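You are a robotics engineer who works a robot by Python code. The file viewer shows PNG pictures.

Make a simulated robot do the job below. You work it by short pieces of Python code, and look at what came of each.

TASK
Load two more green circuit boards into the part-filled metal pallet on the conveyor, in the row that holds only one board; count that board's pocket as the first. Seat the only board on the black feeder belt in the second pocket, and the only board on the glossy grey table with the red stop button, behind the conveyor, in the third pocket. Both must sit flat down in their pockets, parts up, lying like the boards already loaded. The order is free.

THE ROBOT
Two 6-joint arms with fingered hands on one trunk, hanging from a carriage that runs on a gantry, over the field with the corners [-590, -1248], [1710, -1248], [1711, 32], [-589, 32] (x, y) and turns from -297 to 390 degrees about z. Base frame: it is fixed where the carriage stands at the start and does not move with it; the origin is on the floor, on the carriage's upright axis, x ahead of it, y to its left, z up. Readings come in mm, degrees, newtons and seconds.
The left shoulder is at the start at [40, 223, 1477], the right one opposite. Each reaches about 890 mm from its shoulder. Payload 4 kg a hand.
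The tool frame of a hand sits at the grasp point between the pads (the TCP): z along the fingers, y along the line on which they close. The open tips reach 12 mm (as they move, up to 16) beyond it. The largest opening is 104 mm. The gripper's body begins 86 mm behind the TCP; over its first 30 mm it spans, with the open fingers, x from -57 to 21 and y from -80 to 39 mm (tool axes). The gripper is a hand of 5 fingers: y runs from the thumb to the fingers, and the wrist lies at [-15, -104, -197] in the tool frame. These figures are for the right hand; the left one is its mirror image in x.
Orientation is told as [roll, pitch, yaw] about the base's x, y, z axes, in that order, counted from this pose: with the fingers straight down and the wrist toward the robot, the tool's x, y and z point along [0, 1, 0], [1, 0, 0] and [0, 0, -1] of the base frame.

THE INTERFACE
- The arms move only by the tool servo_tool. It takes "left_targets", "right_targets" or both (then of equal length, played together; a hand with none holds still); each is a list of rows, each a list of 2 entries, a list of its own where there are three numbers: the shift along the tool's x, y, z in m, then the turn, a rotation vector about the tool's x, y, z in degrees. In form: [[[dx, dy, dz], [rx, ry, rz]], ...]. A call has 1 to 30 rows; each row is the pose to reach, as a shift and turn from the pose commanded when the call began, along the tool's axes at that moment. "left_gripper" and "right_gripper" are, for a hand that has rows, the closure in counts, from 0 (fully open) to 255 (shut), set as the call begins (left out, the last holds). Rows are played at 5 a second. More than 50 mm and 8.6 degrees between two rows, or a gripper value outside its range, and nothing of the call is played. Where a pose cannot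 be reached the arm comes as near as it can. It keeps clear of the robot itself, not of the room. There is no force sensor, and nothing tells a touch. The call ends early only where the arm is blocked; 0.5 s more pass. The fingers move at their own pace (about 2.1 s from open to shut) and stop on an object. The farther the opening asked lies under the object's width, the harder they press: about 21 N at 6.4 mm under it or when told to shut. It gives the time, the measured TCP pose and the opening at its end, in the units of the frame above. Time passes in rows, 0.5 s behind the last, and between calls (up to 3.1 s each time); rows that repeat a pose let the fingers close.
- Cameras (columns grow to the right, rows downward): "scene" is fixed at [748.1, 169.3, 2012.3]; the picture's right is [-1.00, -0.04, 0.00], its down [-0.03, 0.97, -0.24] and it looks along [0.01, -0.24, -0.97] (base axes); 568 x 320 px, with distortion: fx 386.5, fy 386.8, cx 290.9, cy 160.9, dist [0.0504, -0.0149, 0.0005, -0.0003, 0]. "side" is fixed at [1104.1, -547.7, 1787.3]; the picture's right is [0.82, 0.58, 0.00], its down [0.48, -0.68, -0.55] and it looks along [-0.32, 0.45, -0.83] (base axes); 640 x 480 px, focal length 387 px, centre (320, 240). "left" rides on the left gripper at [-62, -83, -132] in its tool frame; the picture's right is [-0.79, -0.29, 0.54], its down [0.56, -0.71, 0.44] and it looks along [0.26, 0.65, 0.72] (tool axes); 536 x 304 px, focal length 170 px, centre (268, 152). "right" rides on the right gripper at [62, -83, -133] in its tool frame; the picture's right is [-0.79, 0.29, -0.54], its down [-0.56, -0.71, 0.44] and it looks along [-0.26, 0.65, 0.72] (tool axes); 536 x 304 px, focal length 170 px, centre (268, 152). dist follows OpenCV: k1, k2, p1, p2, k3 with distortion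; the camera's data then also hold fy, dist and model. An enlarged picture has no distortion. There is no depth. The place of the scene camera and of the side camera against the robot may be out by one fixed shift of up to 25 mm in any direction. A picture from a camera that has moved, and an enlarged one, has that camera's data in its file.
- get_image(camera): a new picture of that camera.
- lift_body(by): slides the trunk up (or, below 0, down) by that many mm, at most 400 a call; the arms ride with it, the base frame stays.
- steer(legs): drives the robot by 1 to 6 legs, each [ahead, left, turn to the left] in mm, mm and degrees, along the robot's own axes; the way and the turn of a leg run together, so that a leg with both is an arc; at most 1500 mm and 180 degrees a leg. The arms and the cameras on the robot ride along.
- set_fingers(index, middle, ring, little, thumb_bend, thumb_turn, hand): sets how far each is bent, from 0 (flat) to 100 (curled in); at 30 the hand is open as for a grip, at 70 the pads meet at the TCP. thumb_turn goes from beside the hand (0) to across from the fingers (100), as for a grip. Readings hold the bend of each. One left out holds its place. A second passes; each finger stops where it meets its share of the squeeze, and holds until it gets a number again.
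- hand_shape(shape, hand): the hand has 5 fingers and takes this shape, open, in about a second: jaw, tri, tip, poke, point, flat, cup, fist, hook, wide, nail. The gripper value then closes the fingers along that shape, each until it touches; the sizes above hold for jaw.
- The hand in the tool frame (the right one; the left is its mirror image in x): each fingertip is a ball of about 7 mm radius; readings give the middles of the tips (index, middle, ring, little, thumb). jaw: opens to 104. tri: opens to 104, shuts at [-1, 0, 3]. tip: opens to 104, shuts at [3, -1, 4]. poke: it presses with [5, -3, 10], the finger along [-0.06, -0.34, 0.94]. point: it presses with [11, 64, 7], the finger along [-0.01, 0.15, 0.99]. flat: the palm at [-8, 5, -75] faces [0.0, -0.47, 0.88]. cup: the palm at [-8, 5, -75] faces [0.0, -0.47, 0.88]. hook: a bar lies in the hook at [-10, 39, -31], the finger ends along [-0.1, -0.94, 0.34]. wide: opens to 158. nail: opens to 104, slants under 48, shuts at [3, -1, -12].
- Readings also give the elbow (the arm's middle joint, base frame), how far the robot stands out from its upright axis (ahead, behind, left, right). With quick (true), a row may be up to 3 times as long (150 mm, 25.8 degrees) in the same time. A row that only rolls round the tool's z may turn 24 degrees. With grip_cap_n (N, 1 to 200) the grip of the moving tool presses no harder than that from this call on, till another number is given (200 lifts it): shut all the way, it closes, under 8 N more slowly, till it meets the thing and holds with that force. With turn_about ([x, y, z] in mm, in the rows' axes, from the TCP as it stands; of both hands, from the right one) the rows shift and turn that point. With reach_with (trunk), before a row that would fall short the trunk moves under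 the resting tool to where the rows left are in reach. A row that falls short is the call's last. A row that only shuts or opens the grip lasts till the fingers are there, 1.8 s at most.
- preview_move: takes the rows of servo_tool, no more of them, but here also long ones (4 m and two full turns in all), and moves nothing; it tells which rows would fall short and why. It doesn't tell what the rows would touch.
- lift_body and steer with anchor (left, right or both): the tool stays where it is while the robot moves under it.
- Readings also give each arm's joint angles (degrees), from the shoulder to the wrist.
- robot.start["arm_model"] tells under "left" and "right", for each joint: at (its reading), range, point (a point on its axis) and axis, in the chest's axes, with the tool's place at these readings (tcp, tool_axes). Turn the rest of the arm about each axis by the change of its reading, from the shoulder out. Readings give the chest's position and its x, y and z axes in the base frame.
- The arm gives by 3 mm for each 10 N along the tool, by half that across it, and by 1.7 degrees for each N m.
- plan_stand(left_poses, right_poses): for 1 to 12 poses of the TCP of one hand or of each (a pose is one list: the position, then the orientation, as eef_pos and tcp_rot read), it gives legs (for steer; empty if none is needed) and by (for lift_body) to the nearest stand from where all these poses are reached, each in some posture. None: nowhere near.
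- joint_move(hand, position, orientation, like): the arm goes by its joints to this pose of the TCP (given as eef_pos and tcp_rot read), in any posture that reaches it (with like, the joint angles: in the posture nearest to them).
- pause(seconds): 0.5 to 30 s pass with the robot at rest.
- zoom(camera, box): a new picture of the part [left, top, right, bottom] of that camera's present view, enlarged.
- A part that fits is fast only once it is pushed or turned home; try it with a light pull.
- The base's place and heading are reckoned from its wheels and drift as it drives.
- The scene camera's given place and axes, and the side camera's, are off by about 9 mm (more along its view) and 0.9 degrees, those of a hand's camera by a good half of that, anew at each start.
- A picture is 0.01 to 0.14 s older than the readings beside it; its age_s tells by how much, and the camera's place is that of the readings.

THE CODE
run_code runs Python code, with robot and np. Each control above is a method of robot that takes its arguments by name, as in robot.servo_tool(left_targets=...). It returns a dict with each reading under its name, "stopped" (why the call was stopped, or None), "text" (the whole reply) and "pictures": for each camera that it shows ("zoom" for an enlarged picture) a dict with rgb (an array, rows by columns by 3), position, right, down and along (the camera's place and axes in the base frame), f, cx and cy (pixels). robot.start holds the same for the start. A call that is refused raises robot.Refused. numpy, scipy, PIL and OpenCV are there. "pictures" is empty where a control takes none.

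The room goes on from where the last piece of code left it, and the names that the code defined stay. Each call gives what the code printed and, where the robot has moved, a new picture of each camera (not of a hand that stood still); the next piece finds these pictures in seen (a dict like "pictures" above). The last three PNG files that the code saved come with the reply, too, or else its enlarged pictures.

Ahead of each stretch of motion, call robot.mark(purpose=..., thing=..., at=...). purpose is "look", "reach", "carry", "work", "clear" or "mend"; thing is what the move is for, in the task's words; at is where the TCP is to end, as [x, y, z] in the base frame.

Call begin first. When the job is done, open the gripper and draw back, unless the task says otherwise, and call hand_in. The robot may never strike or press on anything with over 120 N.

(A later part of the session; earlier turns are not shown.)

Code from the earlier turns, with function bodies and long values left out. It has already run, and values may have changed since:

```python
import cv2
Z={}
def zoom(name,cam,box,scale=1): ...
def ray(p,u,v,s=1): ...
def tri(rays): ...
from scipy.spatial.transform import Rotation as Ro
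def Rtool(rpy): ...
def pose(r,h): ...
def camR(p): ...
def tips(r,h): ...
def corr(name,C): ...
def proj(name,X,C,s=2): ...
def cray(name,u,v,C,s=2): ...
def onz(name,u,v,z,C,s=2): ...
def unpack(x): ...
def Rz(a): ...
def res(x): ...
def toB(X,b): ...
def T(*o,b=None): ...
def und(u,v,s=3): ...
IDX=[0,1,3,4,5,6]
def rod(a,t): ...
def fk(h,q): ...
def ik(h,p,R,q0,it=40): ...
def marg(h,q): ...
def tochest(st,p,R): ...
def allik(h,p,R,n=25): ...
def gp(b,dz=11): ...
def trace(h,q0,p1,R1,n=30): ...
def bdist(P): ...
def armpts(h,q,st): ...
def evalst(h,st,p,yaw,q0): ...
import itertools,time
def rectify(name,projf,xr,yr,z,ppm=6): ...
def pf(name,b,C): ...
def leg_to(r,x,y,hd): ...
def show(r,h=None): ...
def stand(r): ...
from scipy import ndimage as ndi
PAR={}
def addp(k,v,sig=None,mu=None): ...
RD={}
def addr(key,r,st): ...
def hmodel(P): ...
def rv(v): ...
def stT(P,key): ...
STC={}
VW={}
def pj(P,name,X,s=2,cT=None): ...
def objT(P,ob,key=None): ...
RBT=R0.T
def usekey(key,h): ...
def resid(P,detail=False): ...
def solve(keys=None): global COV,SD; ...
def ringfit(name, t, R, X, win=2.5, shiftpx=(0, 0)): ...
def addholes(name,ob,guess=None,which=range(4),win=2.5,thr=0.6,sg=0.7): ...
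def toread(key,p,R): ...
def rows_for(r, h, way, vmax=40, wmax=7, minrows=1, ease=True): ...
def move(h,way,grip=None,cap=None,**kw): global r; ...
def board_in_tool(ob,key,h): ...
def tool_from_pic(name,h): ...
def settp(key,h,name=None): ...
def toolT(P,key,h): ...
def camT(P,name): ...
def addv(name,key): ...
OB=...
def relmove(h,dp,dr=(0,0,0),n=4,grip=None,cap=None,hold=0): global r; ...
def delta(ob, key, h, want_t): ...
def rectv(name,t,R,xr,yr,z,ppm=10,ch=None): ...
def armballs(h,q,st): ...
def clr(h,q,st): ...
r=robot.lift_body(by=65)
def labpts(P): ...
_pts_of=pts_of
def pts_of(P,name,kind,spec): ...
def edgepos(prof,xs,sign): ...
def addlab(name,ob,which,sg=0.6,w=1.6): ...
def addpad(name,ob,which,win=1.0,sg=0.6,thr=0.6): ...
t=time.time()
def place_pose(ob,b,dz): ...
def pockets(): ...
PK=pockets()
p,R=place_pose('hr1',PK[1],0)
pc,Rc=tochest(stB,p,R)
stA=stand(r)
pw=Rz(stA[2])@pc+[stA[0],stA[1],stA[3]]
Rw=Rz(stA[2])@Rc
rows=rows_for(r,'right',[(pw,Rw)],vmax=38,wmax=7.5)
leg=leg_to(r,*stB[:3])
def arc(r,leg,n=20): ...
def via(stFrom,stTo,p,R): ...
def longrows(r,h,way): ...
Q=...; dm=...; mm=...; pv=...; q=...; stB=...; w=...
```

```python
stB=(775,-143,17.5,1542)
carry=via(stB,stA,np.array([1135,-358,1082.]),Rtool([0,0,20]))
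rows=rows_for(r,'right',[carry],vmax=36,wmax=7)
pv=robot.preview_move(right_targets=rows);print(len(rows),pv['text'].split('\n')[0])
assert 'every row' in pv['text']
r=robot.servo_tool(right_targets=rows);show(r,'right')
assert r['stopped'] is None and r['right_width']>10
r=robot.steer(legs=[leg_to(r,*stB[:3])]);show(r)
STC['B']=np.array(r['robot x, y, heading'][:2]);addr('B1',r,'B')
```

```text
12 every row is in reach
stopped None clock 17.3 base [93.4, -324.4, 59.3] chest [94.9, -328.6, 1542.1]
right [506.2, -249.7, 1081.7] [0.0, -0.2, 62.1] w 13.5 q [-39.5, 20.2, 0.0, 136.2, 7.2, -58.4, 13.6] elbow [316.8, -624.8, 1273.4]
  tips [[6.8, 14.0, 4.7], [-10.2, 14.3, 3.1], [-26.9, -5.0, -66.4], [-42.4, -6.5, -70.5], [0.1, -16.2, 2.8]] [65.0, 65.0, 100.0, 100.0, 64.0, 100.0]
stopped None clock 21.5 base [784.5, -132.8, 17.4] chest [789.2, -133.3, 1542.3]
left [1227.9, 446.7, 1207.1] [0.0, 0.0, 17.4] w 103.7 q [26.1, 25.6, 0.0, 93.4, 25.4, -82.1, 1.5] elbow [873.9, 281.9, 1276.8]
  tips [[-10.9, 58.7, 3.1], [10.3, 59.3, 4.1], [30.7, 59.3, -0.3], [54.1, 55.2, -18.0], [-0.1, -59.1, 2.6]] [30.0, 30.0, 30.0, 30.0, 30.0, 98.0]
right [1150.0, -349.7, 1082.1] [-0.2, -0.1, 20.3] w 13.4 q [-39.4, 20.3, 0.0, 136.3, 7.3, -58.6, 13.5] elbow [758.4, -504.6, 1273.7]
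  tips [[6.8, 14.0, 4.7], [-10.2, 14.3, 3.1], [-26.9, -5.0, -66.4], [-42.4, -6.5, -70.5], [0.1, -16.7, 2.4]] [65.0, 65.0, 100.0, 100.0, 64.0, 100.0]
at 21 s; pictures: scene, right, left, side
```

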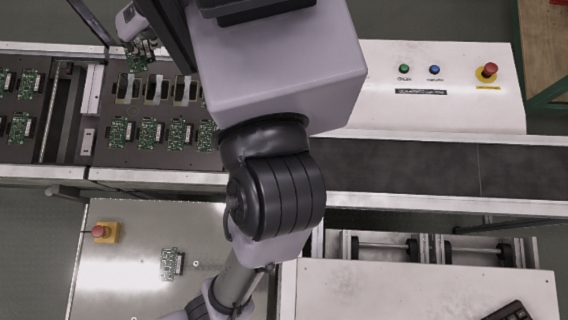

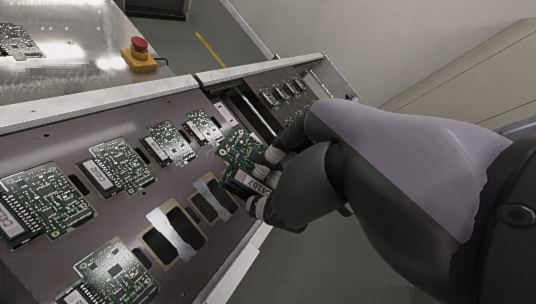

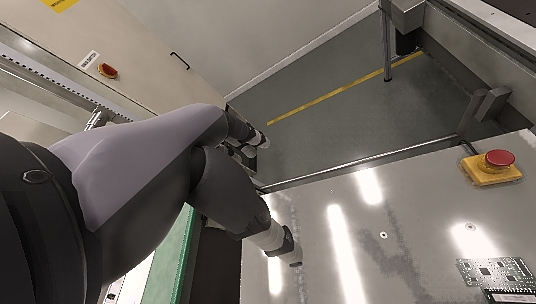

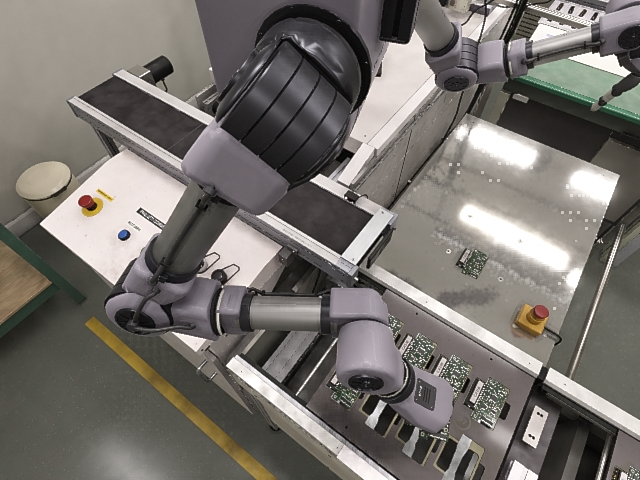

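```python
def Zv(name,cam,box,key,scale=2): zoom(name,cam,box,scale);addv(name,key)
Zv('r_h7','right',[200,118,300,200],'B1')
Zv('r_p7a','right',[70,110,230,205],'B1')
Zv('r_p7b','right',[40,210,200,304],'B1')
Zv('l_t7','left',[436,240,536,304],'B1')
Zv('sc_h7','scene',[95,22,189,75],'B1')
Zv('si_h7','side',[375,365,481,445],'B1')
for n,ob in[('r_p7a','b42'),('r_p7a','b49'),('r_p7a','b56'),('r_p7b','pock'),('l_t7','tab'),('sc_h7','hr1'),('si_h7','hr1'),('r_h7','hr1')]:
    print(n,ob,pj(PAR,n,pts_of(PAR,n,'hole',(ob,[0,1,2,3]))).round().tolist())
```

```text
r_h7 631.7 334.7 126.0 (304, 536, 3)
B1 right cam-read [-0.16  0.69  0.34] [0.02 0.02 0.09]
r_p7a 545.3 645.6 134.4 (304, 536, 3)
r_p7b 551.1 746.6 -187.6 (304, 536, 3)
l_t7 809.4 -737.0 -418.0 (304, 536, 3)
B1 left cam-read [1.19 1.2  0.25] [ 0.01 -0.07 -0.19]
sc_h7 2331.5 1171.3 830.0 (319, 568, 3)
si_h7 2319.9 -328.0 -750.0 (480, 640, 3)
r_p7a b42 [[184.0, 255.0], [355.0, 210.0], [411.0, 520.0], [513.0, 396.0]]
r_p7a b49 [[538.0, 126.0], [657.0, 97.0], [723.0, 344.0], [787.0, 252.0]]
r_p7a b56 [[784.0, 36.0], [870.0, 17.0], [939.0, 221.0], [981.0, 150.0]]
r_p7b pock [[289.0, 366.0], [513.0, 231.0], [580.0, 701.0], [712.0, 461.0]]
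l_t7 tab [[436.0, 415.0], [356.0, 209.0], [1094.0, 425.0], [808.0, 198.0]]
sc_h7 hr1 [[603.0, 560.0], [437.0, 591.0], [508.0, 205.0], [367.0, 319.0]]
si_h7 hr1 [[656.0, 176.0], [904.0, 278.0], [586.0, 839.0], [866.0, 785.0]]
r_h7 hr1 [[330.0, 258.0], [464.0, 109.0], [845.0, 587.0], [807.0, 348.0]]
at 21 s; pictures: l_t7.png, sc_h7.png, si_h7.png
```

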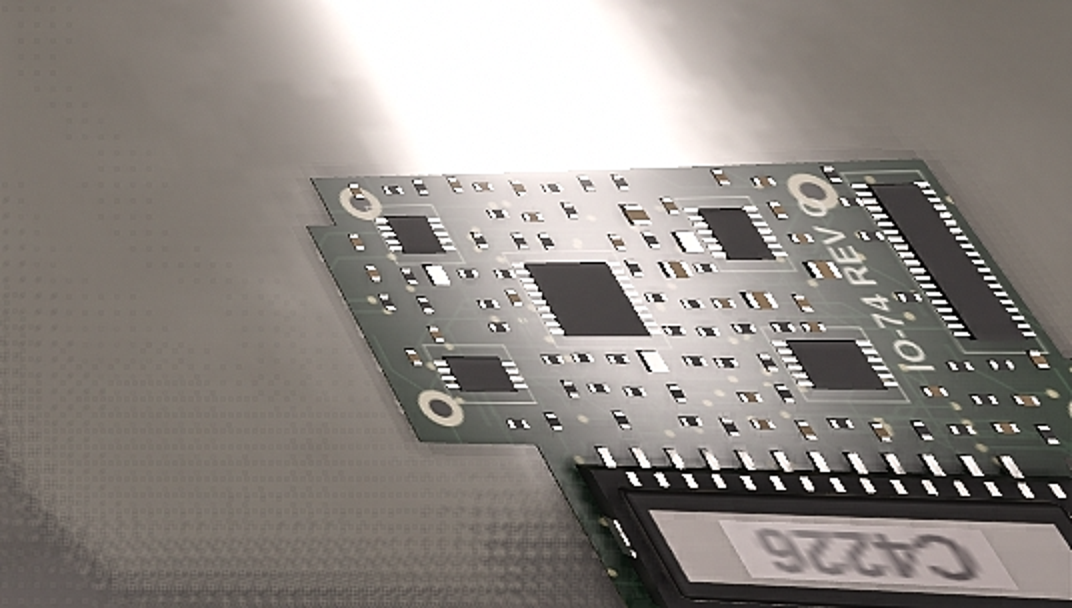

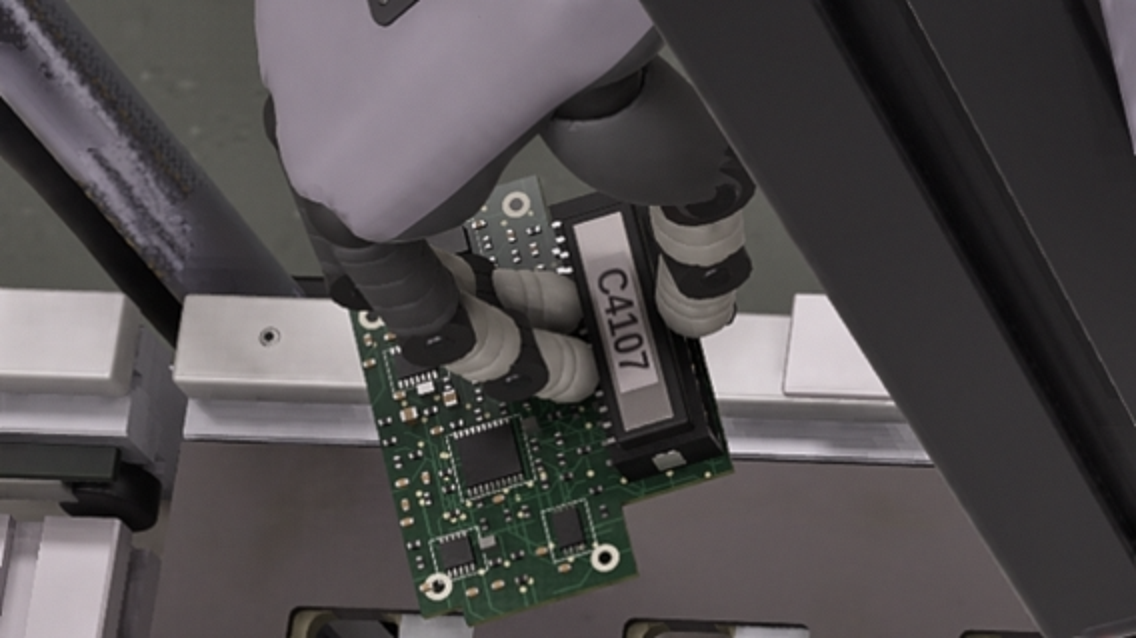

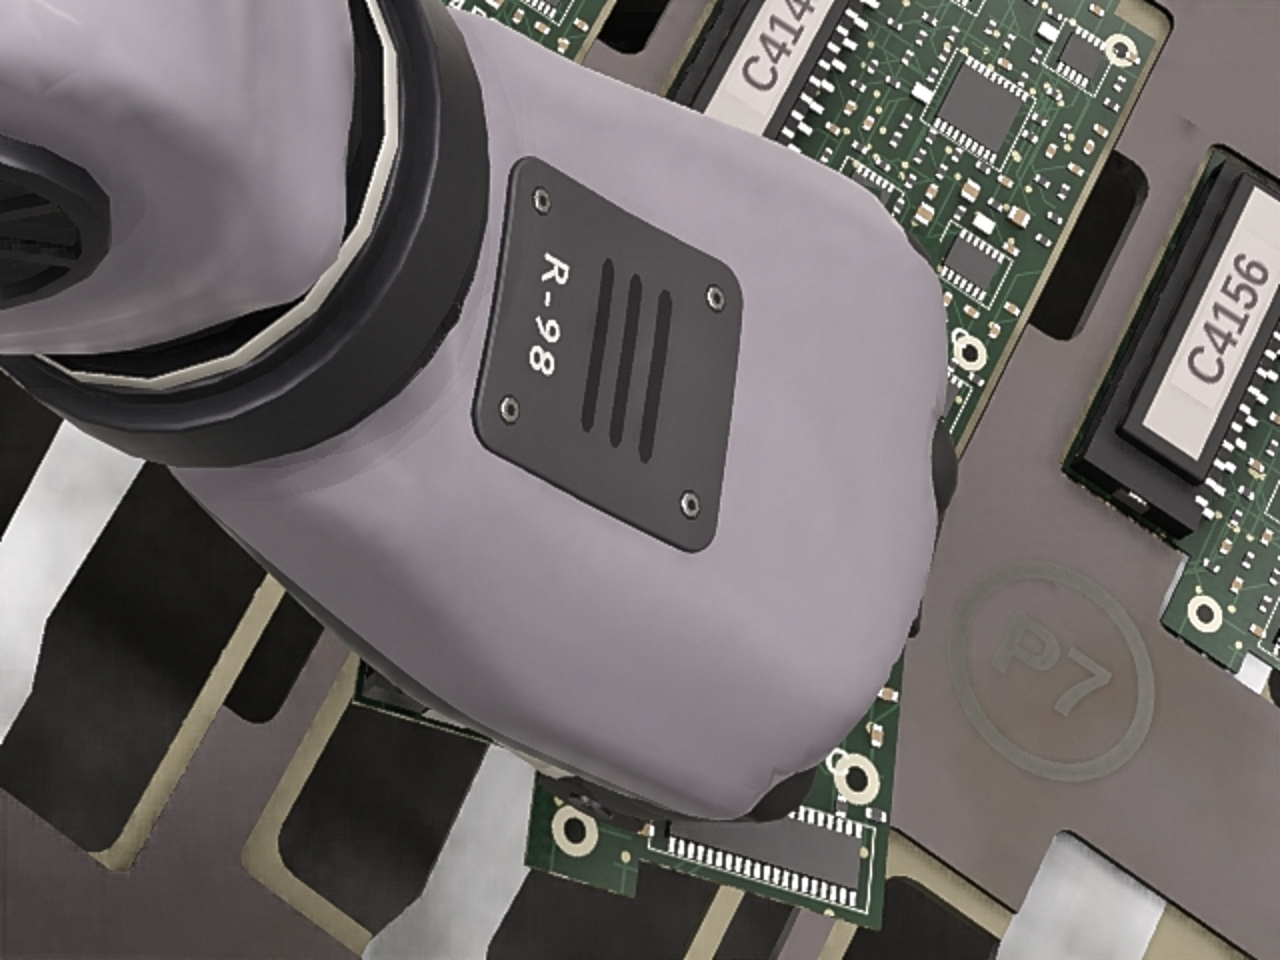

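View /workdir/runs/start0/r_p7a.png

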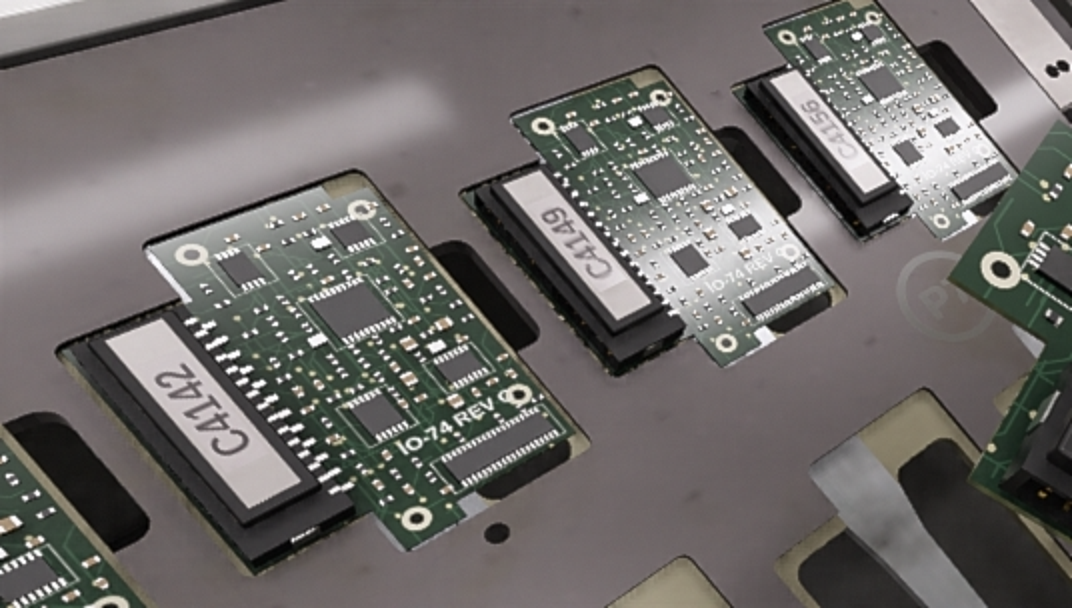

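View /workdir/runs/start0/r_p7b.png

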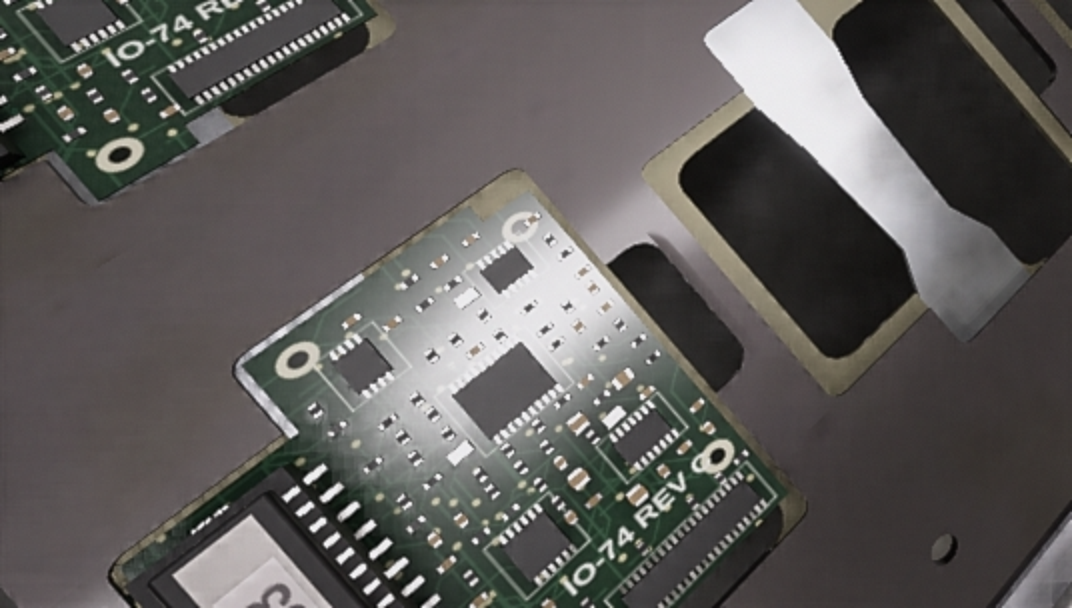

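```python
addp('hr2',PAR['hr1'].copy(),[3]*3+[3]*3)
addholes('r_p7a','b42',[(191,254),(362,209),(417,518),(517,394)],sg=.4);addholes('r_p7a','b49',[(543,126),(660,97),(726,343)],[0,1,2],sg=.4);addholes('r_p7a','b56',[(786,37),(873,18),(940,221)],[0,1,2],sg=.4)
addholes('r_p7b','pock',[(297,360),(520,227),(717,456)],[0,1,3],sg=.4);addholes('r_p7b','b35',[(120,154)],[2],sg=.4)
addholes('l_t7','tab',[(441,408),(361,203),(811,191)],[0,1,3],sg=.5)
addholes('sc_h7','hr2',[(604,557),(437,586),(516,205)],[0,1,2],sg=.4);addholes('si_h7','hr2',[(574,831),(855,778)],[2,3],sg=.4);addholes('r_h7','hr2',which=[0,1],sg=.4)
OB.append(('si_h7','screw',('right',[0,1,2,3]),np.array([(510,409),(542,200),(716,297),(690,504)]),0.8))
solve(['hr2','nB1right','nB1left','stB'])
addlab('r_h7','hr2',[0,1]);addpad('r_h7','hr2',['padA','padB']);addlab('sc_h7','hr2',range(4));addlab('r_p7a','b42',range(4));addlab('l_t7','tab',[0,1,2])
t=time.time();solve();print(time.time()-t)
for k in('hr1','hr2','right','left','stB','nB1right','nB1left','pock','tab'):print(k,PAR[k],SD[k])
for o in OB:
    if '7' in o[0]:print(o[:3],np.round((pj(PAR,o[0],pts_of(PAR,*o[:3]))-o[3]).ravel(),1))
```

```text
r_p7a b42 [0.85, 0.81, 0.9, 0.78]
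r_p7a b49 [0.89, 0.8, 0.89]
r_p7a b56 [0.89, 0.82, 0.87]
r_p7b pock [0.86, 0.62, 0.79]
r_p7b b35 [0.9]
l_t7 tab [0.84, 0.65, 0.7]
sc_h7 hr2 [0.92, 0.88, 0.91]
si_h7 hr2 [0.9, 0.76]
r_h7 hr2 [0.88, 0.81]
cost 44.8 n 584 21
r_h7 lab [(0.1, 0.17, 21.0, 27.0), (0.03, 0.16, 27.0, 30.0)]
r_h7 [('padA', [0.0, 0.1], 0.93), ('padB', [0.05, 0.05], 0.96)]
sc_h7 lab [(0.02, 0.13, 12.0, 12.0), (-0.03, 0.13, 13.0, 11.0), (-0.1, -0.08, 18.0, 19.0), (0.03, -0.09, 19.0, 18.0)]
r_p7a lab [(0.01, 0.05, 27.0, 21.0), (0.02, 0.04, 29.0, 21.0), (0.02, 0.03, 25.0, 19.0), (0.0, -0.1, 25.0, 19.0)]
l_t7 lab [(-0.12, -0.06, 32.0, 36.0), (0.13, -0.06, 36.0, 36.0), (-0.13, 0.12, 34.0, 31.0)]
cost 45.0 n 614 161
25.405019998550415
hr1 [ 2.41 18.65 14.51 -0.07  1.23  0.41] [0.33 0.4  0.53 0.11 0.14 0.12]
hr2 [ 2.42 18.66 14.53  0.81  0.62 -0.21] [0.33 0.37 0.5  0.11 0.11 0.11]
right [5.73 0.44 4.24 0.33 0.2  0.1 ] [0.42 0.44 0.48 0.07 0.06 0.08]
left [-2.91 -1.29 -1.34  0.09 -0.08 -0.21] [1.5  1.52 1.35 0.13 0.13 0.12]
stB [-1.48  0.52  0.03] [1.33 1.34 0.09]
nB1right [-0.11 -0.14  0.67 -0.01 -0.02  0.01] [0.67 0.66 0.43 0.05 0.05 0.08]
nB1left [ 0.1   0.14 -0.01  0.    0.    0.01] [0.67 0.67 0.67 0.09 0.09 0.09]
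pock [1010.27 -331.16  849.27   -0.03] [1.08 0.99 0.78 0.09]
tab [1115.6   212.49  752.15   -0.03] [0.99 1.42 0.93 0.09]
('r_p7a', 'hole', ('b42', [0, 1, 2, 3])) [-0.  -0.1  0.1 -0.1 -0.1  0.   0.  -0.1]
('r_p7a', 'hole', ('b49', [0, 1, 2])) [ 0.1 -0.   0.1 -0.  -0.  -0. ]
('r_p7a', 'hole', ('b56', [0, 1, 2])) [-0.1 -0.1 -0.1 -0.  -0.2  0.1]
('r_p7b', 'hole', ('pock', [0, 1, 3])) [-0.1 -0.1  0.3 -0.  -0.1 -0.1]
('r_p7b', 'hole', ('b35', [2])) [-0.1  0.1]
('l_t7', 'hole', ('tab', [0, 1, 3])) [ 0.1  0.2  0.1 -0.1  0.   0.2]
('sc_h7', 'hole', ('hr2', [0, 1, 2])) [ 0.   0.2 -0.1 -0.1 -0.2  0. ]
('si_h7', 'hole', ('hr2', [2, 3])) [ 0.1 -0.5 -0.   0.2]
('r_h7', 'hole', ('hr2', [0, 1])) [ 0.1  0.  -0.1  0.1]
('si_h7', 'screw', ('right', [0, 1, 2, 3])) [-0.4 -0.2  0.1  0.2 -0.5  0.4  0.5  0.3]
('r_h7', 'lab', ('hr2', [0, 1])) [ 0.1  0.6  0.3 -0. ]
('r_h7', 'pad', ('hr2', ['padA', 'padB'])) [ 0.1 -0.2 -0.1  0.1]
('sc_h7', 'lab', ('hr2', [0, 1, 2, 3])) [ 0.2 -0.3 -0.1 -0.2 -0.1  0.2  0.4  0.2]
('r_p7a', 'lab', ('b42', [0, 1, 2, 3])) [ 0.   0.2  0.1  0.2 -0.1  0.1 -0.2 -0.3]
('l_t7', 'lab', ('tab', [0, 1, 2])) [-0.7 -0.6  0.1  0.8  0.3 -0.6]
at 21 s; pictures: none, as the robot has not moved
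```

```python
def pray(name,u,v):
    o,R=camT(PAR,name);p=Z[name];d=R@np.array([(u/2-p['cx'])/p['f'],(v/2-p['cy'])/p['f'],1]);return o,d/np.linalg.norm(d)
def blob(name,u,v,rad=22):
    im=np.asarray(Z[name]['rgb'],float).mean(2);yy,xx=np.mgrid[:im.shape[0],:im.shape[1]];m=np.hypot(xx+.5-u/2,yy+.5-v/2)<rad/2
    ring=m&(np.hypot(xx+.5-u/2,yy+.5-v/2)>rad/2-2);bg=np.median(im[ring]);w=np.clip((bg-im)/(0.3*bg),0,1)*m;w[w<.3]=0
    return 2*((xx+.5)*w).sum()/w.sum(),2*((yy+.5)*w).sum()/w.sum()
PK=pockets()
for o in[[('sc_pock',516,602),('si_pock',837,267),('si_row2',585,841),('r_p7a',497,533)],[('sc_pock',754,16),('si_pock',229,824),('r_p7b',944,549)]]:
    x,e=tri([pray(n,*blob(n,u,v)) for n,u,v in o]);print(toB(x,PK[0]),np.round(e,2))
def gprof(name,b,xr,yr,z,axis):
    im,xs,ys=rectv(name,b[:3],Rz(b[3]),xr,yr,z,10);pr=im.mean(axis);c=xs if axis==0 else ys
    g=np.linalg.norm(np.gradient(ndi.gaussian_filter1d(pr,1,axis=0),axis=0),axis=1)
    pk=[i for i in range(1,len(g)-1) if g[i]>g[i-1] and g[i]>=g[i+1] and g[i]>0.3*g.max()]
    return [(round(float(c[i]),1),int(g[i])) for i in pk]
hz=1.2
for k,names in[(1,['si_pock','sc_pock','r_p7b']),(2,['si_pock3','sc_pock'])]:
  for n in names:
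    print(k,n,'x-',gprof(n,PK[k],(-36,-31),(-30,25),hz,0),'x+',gprof(n,PK[k],(40.5,46),(25,45),hz,0),'xm',gprof(n,PK[k],(-10,-5),(38,48),hz,0),'y+',gprof(n,PK[k],(18,38),(50,55.5),hz,1),'y-',gprof(n,PK[k],(-4,10),(-56.5,-51),hz,1),'yc+',gprof(n,PK[k],(-30,-12),(32,37.5),hz,1),'yc-',gprof(n,PK[k],(-30,-12),(-42.5,-37),hz,1))
for n in('r_belt','r_belt2','sc_belt','si_belt'):
    b=PAR['belt'];print(n,'x-',gprof(n,b,(-34,-30),(30,33),0,0),'x+',gprof(n,b,(40,44),(-30,25),0,0),'xm',gprof(n,b,(-8,-4),(38,48),0,0),'y+',gprof(n,b,(0,30),(49.5,53.5),0,1),'y-',gprof(n,b,(-4,6),(-54.5,-50.5),0,1))
```

```text
[102.97  86.44   1.46] [0.01 0.01 0.01 0.02]
[ 56.04 -84.87   1.84] [0.6  0.36 0.91]
1 si_pock x- [(-33.3, 12)] x+ [(43.3, 18), (43.7, 9)] xm [(-7.5, 19)] y+ [(52.2, 43), (52.9, 39)] y- [(-54.1, 43)] yc+ [(34.3, 47), (35.0, 40)] yc- [(-40.0, 14)]
1 sc_pock x- [(-33.4, 8), (-31.2, 3)] x+ [(42.6, 16), (43.6, 14)] xm [(-7.4, 11)] y+ [(52.9, 10)] y- [(-54.0, 13), (-52.7, 17)] yc+ [(34.9, 9)] yc- [(-40.0, 16), (-38.8, 14)]
1 r_p7b x- [(-33.5, 4)] x+ [] xm [(-7.6, 38)] y+ [] y- [(-54.3, 4), (-53.5, 10)] yc+ [(34.6, 12), (35.2, 8)] yc- [(-40.3, 6), (-39.6, 10)]
2 si_pock3 x- [(-33.5, 11)] x+ [(43.1, 41), (43.5, 36)] xm [(-7.5, 19)] y+ [(52.2, 41), (52.9, 41)] y- [(-54.0, 52)] yc+ [(34.3, 42), (34.9, 44)] yc- [(-40.0, 16)]
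2 sc_pock x- [(-33.4, 6), (-31.5, 2)] x+ [(42.4, 14), (43.5, 14)] xm [(-7.4, 12)] y+ [(52.9, 7)] y- [(-54.0, 14), (-52.7, 19)] yc+ [(34.9, 5)] yc- [(-40.1, 15), (-38.8, 14)]
r_belt x- [(-33.1, 0), (-32.0, 1), (-31.5, 1), (-30.6, 1)] x+ [(42.0, 19)] xm [(-6.0, 11)] y+ [(51.5, 21), (52.1, 14)] y- [(-52.5, 6)]
r_belt2 x- [(-32.5, 3), (-32.0, 6)] x+ [(42.1, 27)] xm [(-6.6, 8), (-6.0, 15)] y+ [(51.5, 8)] y- [(-52.5, 45)]
sc_belt x- [(-32.4, 5), (-30.4, 1)] x+ [(42.1, 22)] xm [(-6.0, 5)] y+ [(51.5, 5)] y- [(-52.5, 19)]
si_belt x- [(-33.1, 11), (-32.0, 36)] x+ [(42.1, 31)] xm [(-7.2, 15), (-6.0, 46), (-5.3, 14)] y+ [(51.5, 46)] y- [(-52.5, 48)]
at 21 s; pictures: none, as the robot has not moved
```

```python
def way_from(key,h,targets):
    # true targets -> reading coordinates, anchored on the fitted true pose so that reading noise drops out
    t,R=toolT(PAR,key,h);p0,Rr=pose(RD[key][0],h)
    return [(p0+Rr@R.T@(np.array(p)-t),Rr@R.T@Rt) for p,Rt in targets]
pp,Rp=place_pose('hr2',PK[1],0)
way=way_from('B1','right',[(pp+[0,0,75],Rp),(pp+[0,0,12],Rp)])
rows=rows_for(r,'right',way,vmax=26,wmax=5)
pv=robot.preview_move(right_targets=rows);print(len(rows),pv['text'].split('\n')[0])
assert 'every row' in pv['text']
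r=robot.servo_tool(right_targets=rows);show(r,'right');addr('B2',r,'B')
Zv('r_h8','right',[200,118,300,200],'B2')
Zv('r_w8','right',[90,50,330,270],'B2')
Zv('sc_h8','scene',[125,62,219,115],'B2')
Zv('si_h8','side',[330,365,436,445],'B2')
```

```text
11 every row is in reach
stopped None clock 24.1 base [784.9, -132.8, 17.4] chest [789.6, -133.2, 1542.3]
right [1082.5, -332.6, 876.5] [-0.6, -0.4, 0.1] w 13.4 q [-36.3, -3.1, 0.0, 91.6, -33.1, -22.0, 41.6] elbow [718.7, -371.1, 1245.8]
  tips [[6.8, 14.0, 4.7], [-10.2, 14.3, 3.1], [-26.9, -5.0, -66.4], [-42.4, -6.5, -70.5], [0.1, -16.7, 2.4]] [65.0, 65.0, 100.0, 100.0, 64.0, 100.0]
r_h8 631.7 334.7 126.0 (304, 536, 3)
B2 right cam-read [ 0.9  -0.51 -0.78] [-0.1  -0.04  0.06]
r_w8 235.5 348.1 140.9 (304, 536, 3)
sc_h8 2331.5 995.3 593.3 (319, 568, 3)
si_h8 2319.9 -58.0 -750.0 (480, 640, 3)
at 24 s; pictures: scene, right, side, r_w8.png, sc_h8.png, si_h8.png
```

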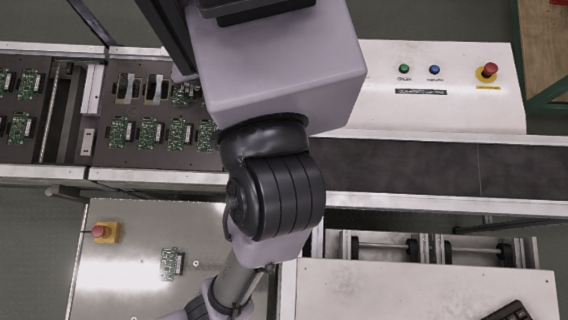

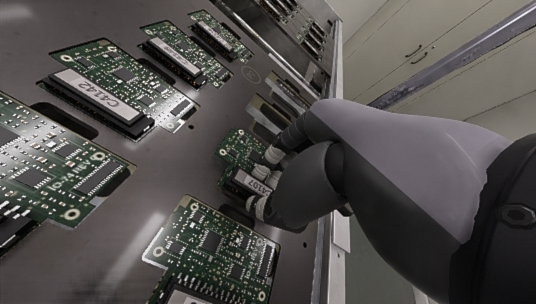

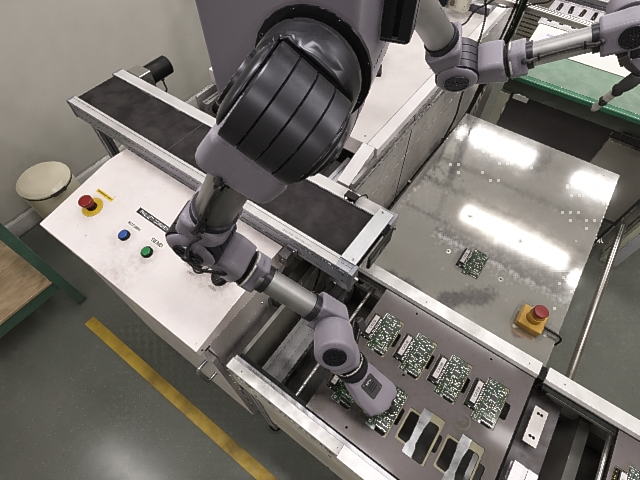

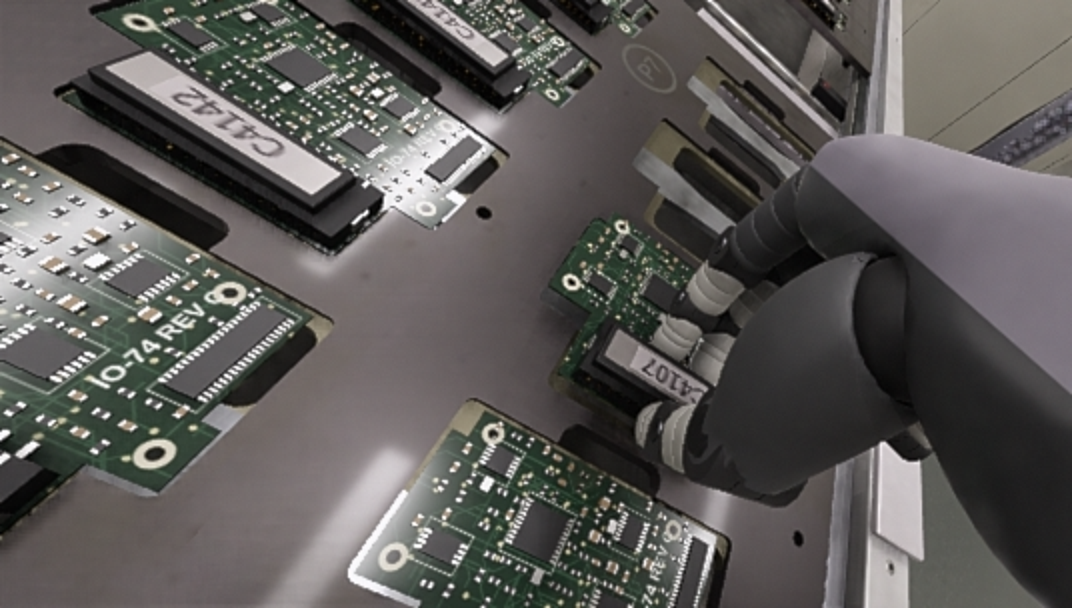

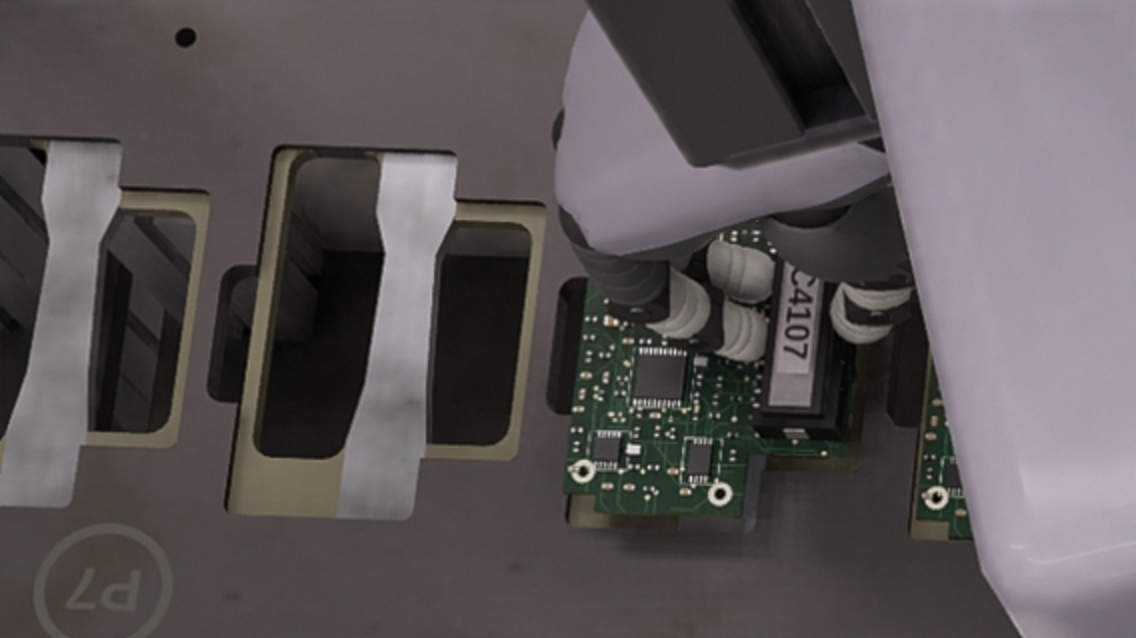

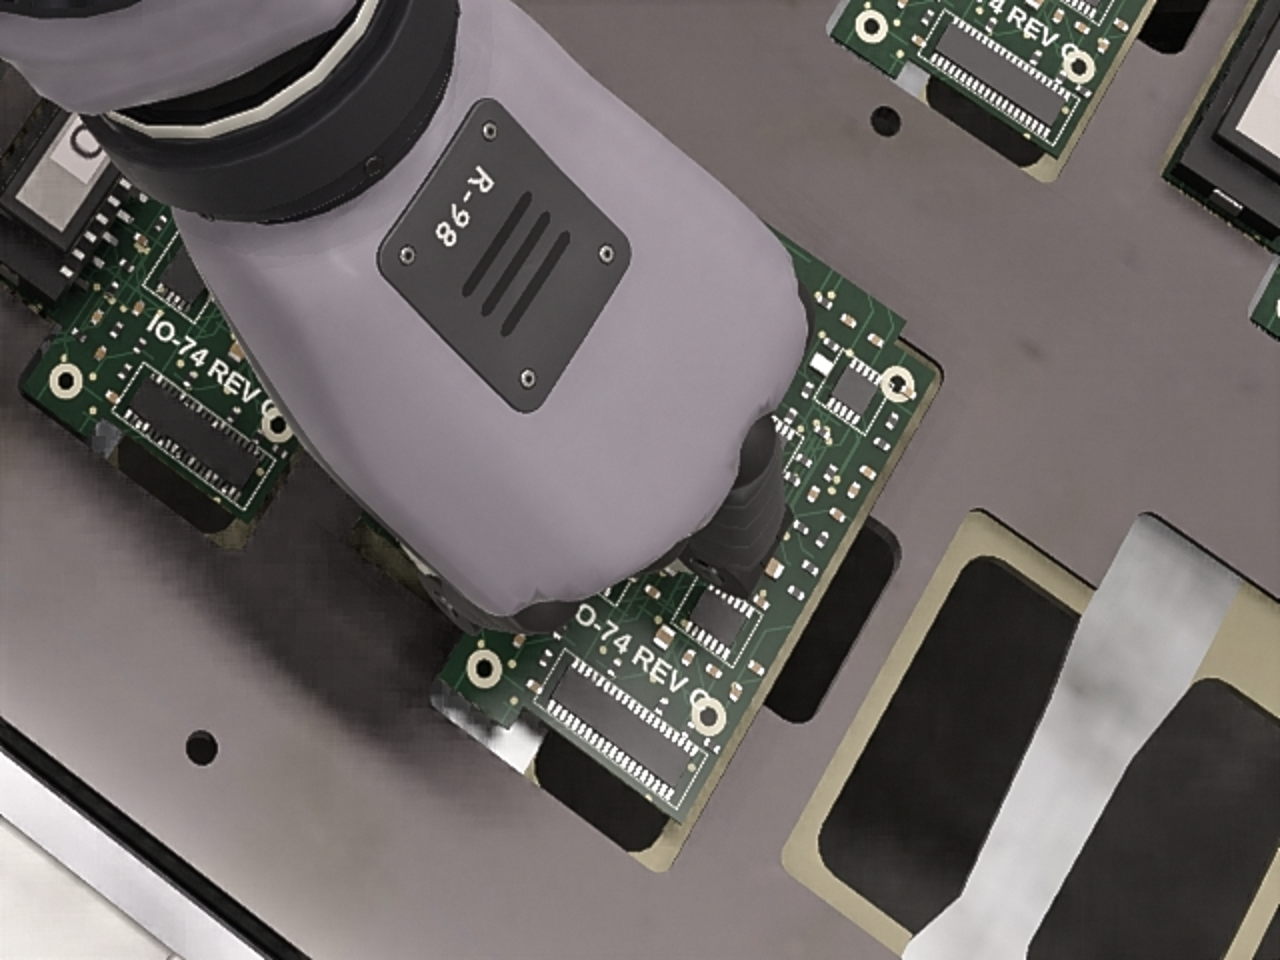

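```python
def vs_pocket(ob,key,k):
    t,R=objT(PAR,ob,key);b=pockets()[k];return toB(t,b),Ro.from_matrix(Rz(b[3]).T@R).as_rotvec(degrees=True)
addp('hr3',PAR['hr2'].copy(),[2]*3+[2]*3)
addholes('sc_h8','hr3',[(720,493),(582,470)],[0,1],sg=.4);addholes('si_h8','hr3',[(897,384),(484,668),(708,717)],[1,2,3],sg=.4);addholes('r_h8','hr3',which=[0,1],sg=.4)
addholes('r_w8','pock',[(394,556),(492,433),(672,530)],[0,1,3],sg=.5);addholes('r_w8','b35',[(154,454),(229,293)],[2,3],sg=.5);addholes('r_w8','b42',[(141,22),(426,209)],[0,2],sg=.5)
addholes('si_h8','pock',which=[2],sg=.4);addholes('si_h8','b42',which=[2,3],sg=.4);addholes('sc_h8','pock',which=[1],sg=.4)
OB.append(('si_h8','screw',('right',[0,1,2,3]),np.array([(407,255),(489.5,131),(607,253.5),(528,378.5)]),0.8))
solve(['hr3','nB2right']);addlab('r_h8','hr3',[0,1]);addpad('r_h8','hr3',['padA','padB']);addlab('sc_h8','hr3',[0,1])
solve(['hr3','nB2right','stB','nB1right']);print(PAR['hr3'],PAR['nB2right'],vs_pocket('hr3','B2',1))
for o in OB:
    if '8' in o[0]:print(o[:3],np.round((pj(PAR,o[0],pts_of(PAR,*o[:3]))-o[3]).ravel(),1))
```

```text
sc_h8 hr3 [0.91, 0.89]
si_h8 hr3 [0.83, 0.87, 0.74]
r_h8 hr3 [0.89, 0.86]
r_w8 pock [0.77, 0.82, 0.73]
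r_w8 b35 [0.88, 0.76]
r_w8 b42 [0.9, 0.66]
si_h8 pock [0.88]
si_h8 b42 [0.87, 0.76]
sc_h8 pock [0.91]
cost 47.1 n 670 12
r_h8 lab [(0.07, 0.06, 20.0, 24.0), (0.03, 0.04, 24.0, 23.0)]
r_h8 [('padA', [0.0, 0.0], 0.96), ('padB', [0.0, -0.0], 0.94)]
sc_h8 lab [(0.02, 0.07, 10.0, 10.0), (0.02, 0.01, 10.0, 10.0)]
cost 47.5 n 682 21
[ 2.29 18.63 14.41  0.78  0.67 -0.3 ] [ 0.6  -0.04  0.22 -0.03 -0.06 -0.  ] (array([-0.97,  1.15, 12.76]), array([ 0.1 ,  0.19, -0.1 ]))
('sc_h8', 'hole', ('hr3', [0, 1])) [-0.1  0.  -0.1 -0. ]
('si_h8', 'hole', ('hr3', [1, 2, 3])) [-0.1  0.1  0.2 -0.1 -0.  -0.1]
('r_h8', 'hole', ('hr3', [0, 1])) [-0.1 -0.  -0.   0. ]
('r_w8', 'hole', ('pock', [0, 1, 3])) [ 0.1 -0.   0.  -0.  -0.  -0.1]
('r_w8', 'hole', ('b35', [2, 3])) [ 0.1  0.1  0.2 -0.2]
('r_w8', 'hole', ('b42', [0, 2])) [-0.1 -0.1 -0.1 -0.1]
('si_h8', 'hole', ('pock', [2])) [ 0.2 -0. ]
('si_h8', 'hole', ('b42', [2, 3])) [-0.1  0.1  0.  -0. ]
('sc_h8', 'hole', ('pock', [1])) [-0.2 -0.2]
('si_h8', 'screw', ('right', [0, 1, 2, 3])) [ 0.4  0.1  0.1  0.1 -0.7 -0.  -0.1  0.2]
('r_h8', 'lab', ('hr3', [0, 1])) [0.1 0.3 0.1 0.1]
('r_h8', 'pad', ('hr3', ['padA', 'padB'])) [ 0.  -0.2 -0.   0. ]
('sc_h8', 'lab', ('hr3', [0, 1])) [ 0.  -0.2 -0.   0. ]
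at 24 s; pictures: none, as the robot has not moved
```

```python
def delta_to(ob,key,h,k,dz,off=(0,0)):
    b=pockets()[k].copy();b[:2]+=off;p,Rt=place_pose(ob,b,dz);t,R=toolT(PAR,key,h)
    return R.T@(p-t),Ro.from_matrix(R.T@Rt).as_rotvec(degrees=True)
dp,dr=delta_to('hr3','B2','right',1,4.2);print(dp,dr)
relmove('right',dp,dr,n=3);addr('B3',r,'B')
def measR(i,key,prev):
    ob='hr%d'%i;addp(ob,PAR[prev].copy(),[2]*3+[2]*3);n=[f'r_h{key}',f'r_w{key}',f'sc_h{key}',f'si_h{key}']
    Zv(n[1],'right',[90,50,330,270],key);Zv(n[0],'right',[200,118,300,200],key);Zv(n[2],'scene',[125,62,219,115],key);Zv(n[3],'side',[330,365,436,445],key)
    addholes(n[2],ob,which=[0,1],sg=.4,win=3.5);addholes(n[3],ob,which=[1,2,3],sg=.4,win=3.5);addholes(n[0],ob,which=[0,1],sg=.4,win=3.5)
    addholes(n[1],'pock',which=[0,1,3],sg=.5,win=3.5);addholes(n[1],'b35',which=[2,3],sg=.5,win=3.5);addholes(n[1],'b42',which=[0,2],sg=.5,win=3.5)
    solve([ob,'n'+key+'right']);addlab(n[0],ob,[0,1]);addpad(n[0],ob,['padA','padB']);addlab(n[2],ob,[0,1]);solve([ob,'n'+key+'right'])
    print('in hand',PAR[ob],'vs pocket',vs_pocket(ob,key,1))
    print('max res',max(np.abs(pj(PAR,o[0],pts_of(PAR,*o[:3]))-o[3]).max() for o in OB if o[0] in n))
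measR(4,'B3','hr3')
```

```text
[-1.05  0.85  8.64] [-0.19 -0.1  -0.1 ]
stopped None clock 25.1 base [784.9, -132.9, 17.4] chest [789.6, -133.2, 1542.3]
right [1084.7, -333.9, 866.8] [-0.8, -0.9, 0.1] w 13.4 q [-35.4, -2.2, 0.0, 88.4, -36.8, -19.7, 46.3] elbow [720.9, -375.1, 1247.0]
  tips [[6.8, 14.0, 4.7], [-10.2, 14.3, 3.1], [-26.9, -5.0, -66.4], [-42.4, -6.5, -70.5], [0.1, -16.7, 2.4]] [65.0, 65.0, 100.0, 100.0, 64.0, 100.0]
r_wB3 235.5 348.1 140.9 (304, 536, 3)
B3 right cam-read [ 1.16 -0.33  0.94] [ 0.03 -0.08  0.18]
r_hB3 631.7 334.7 126.0 (304, 536, 3)
sc_hB3 2331.5 995.3 593.3 (319, 568, 3)
si_hB3 2319.9 -58.0 -750.0 (480, 640, 3)
sc_hB3 hr4 [0.91, 0.87]
si_hB3 hr4 [0.83, 0.88, 0.74]
r_hB3 hr4 [0.9, 0.85]
r_wB3 pock [0.72, 0.83, 0.7]
r_wB3 b35 [0.89, 0.78]
r_wB3 b42 [0.0, 0.5]
cost 49.3 n 718 12
r_hB3 lab [(0.13, 0.11, 20.0, 24.0), (0.1, 0.11, 24.0, 23.0)]
r_hB3 [('padA', [0.05, 0.0], 0.93), ('padB', [-0.05, -0.0], 0.93)]
sc_hB3 lab [(0.02, 0.17, 10.0, 10.0), (0.05, 0.09, 10.0, 11.0)]
cost 50.9 n 730 12
in hand [ 2.28 18.6  14.4   0.81  0.7  -0.3 ] vs pocket (array([ 0.94, -1.01,  3.64]), array([ 0.09, -0.21, -0.06]))
max res 0.4242123046491315
at 25 s; pictures: scene, right, side, r_hB3.png, sc_hB3.png, si_hB3.png
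```

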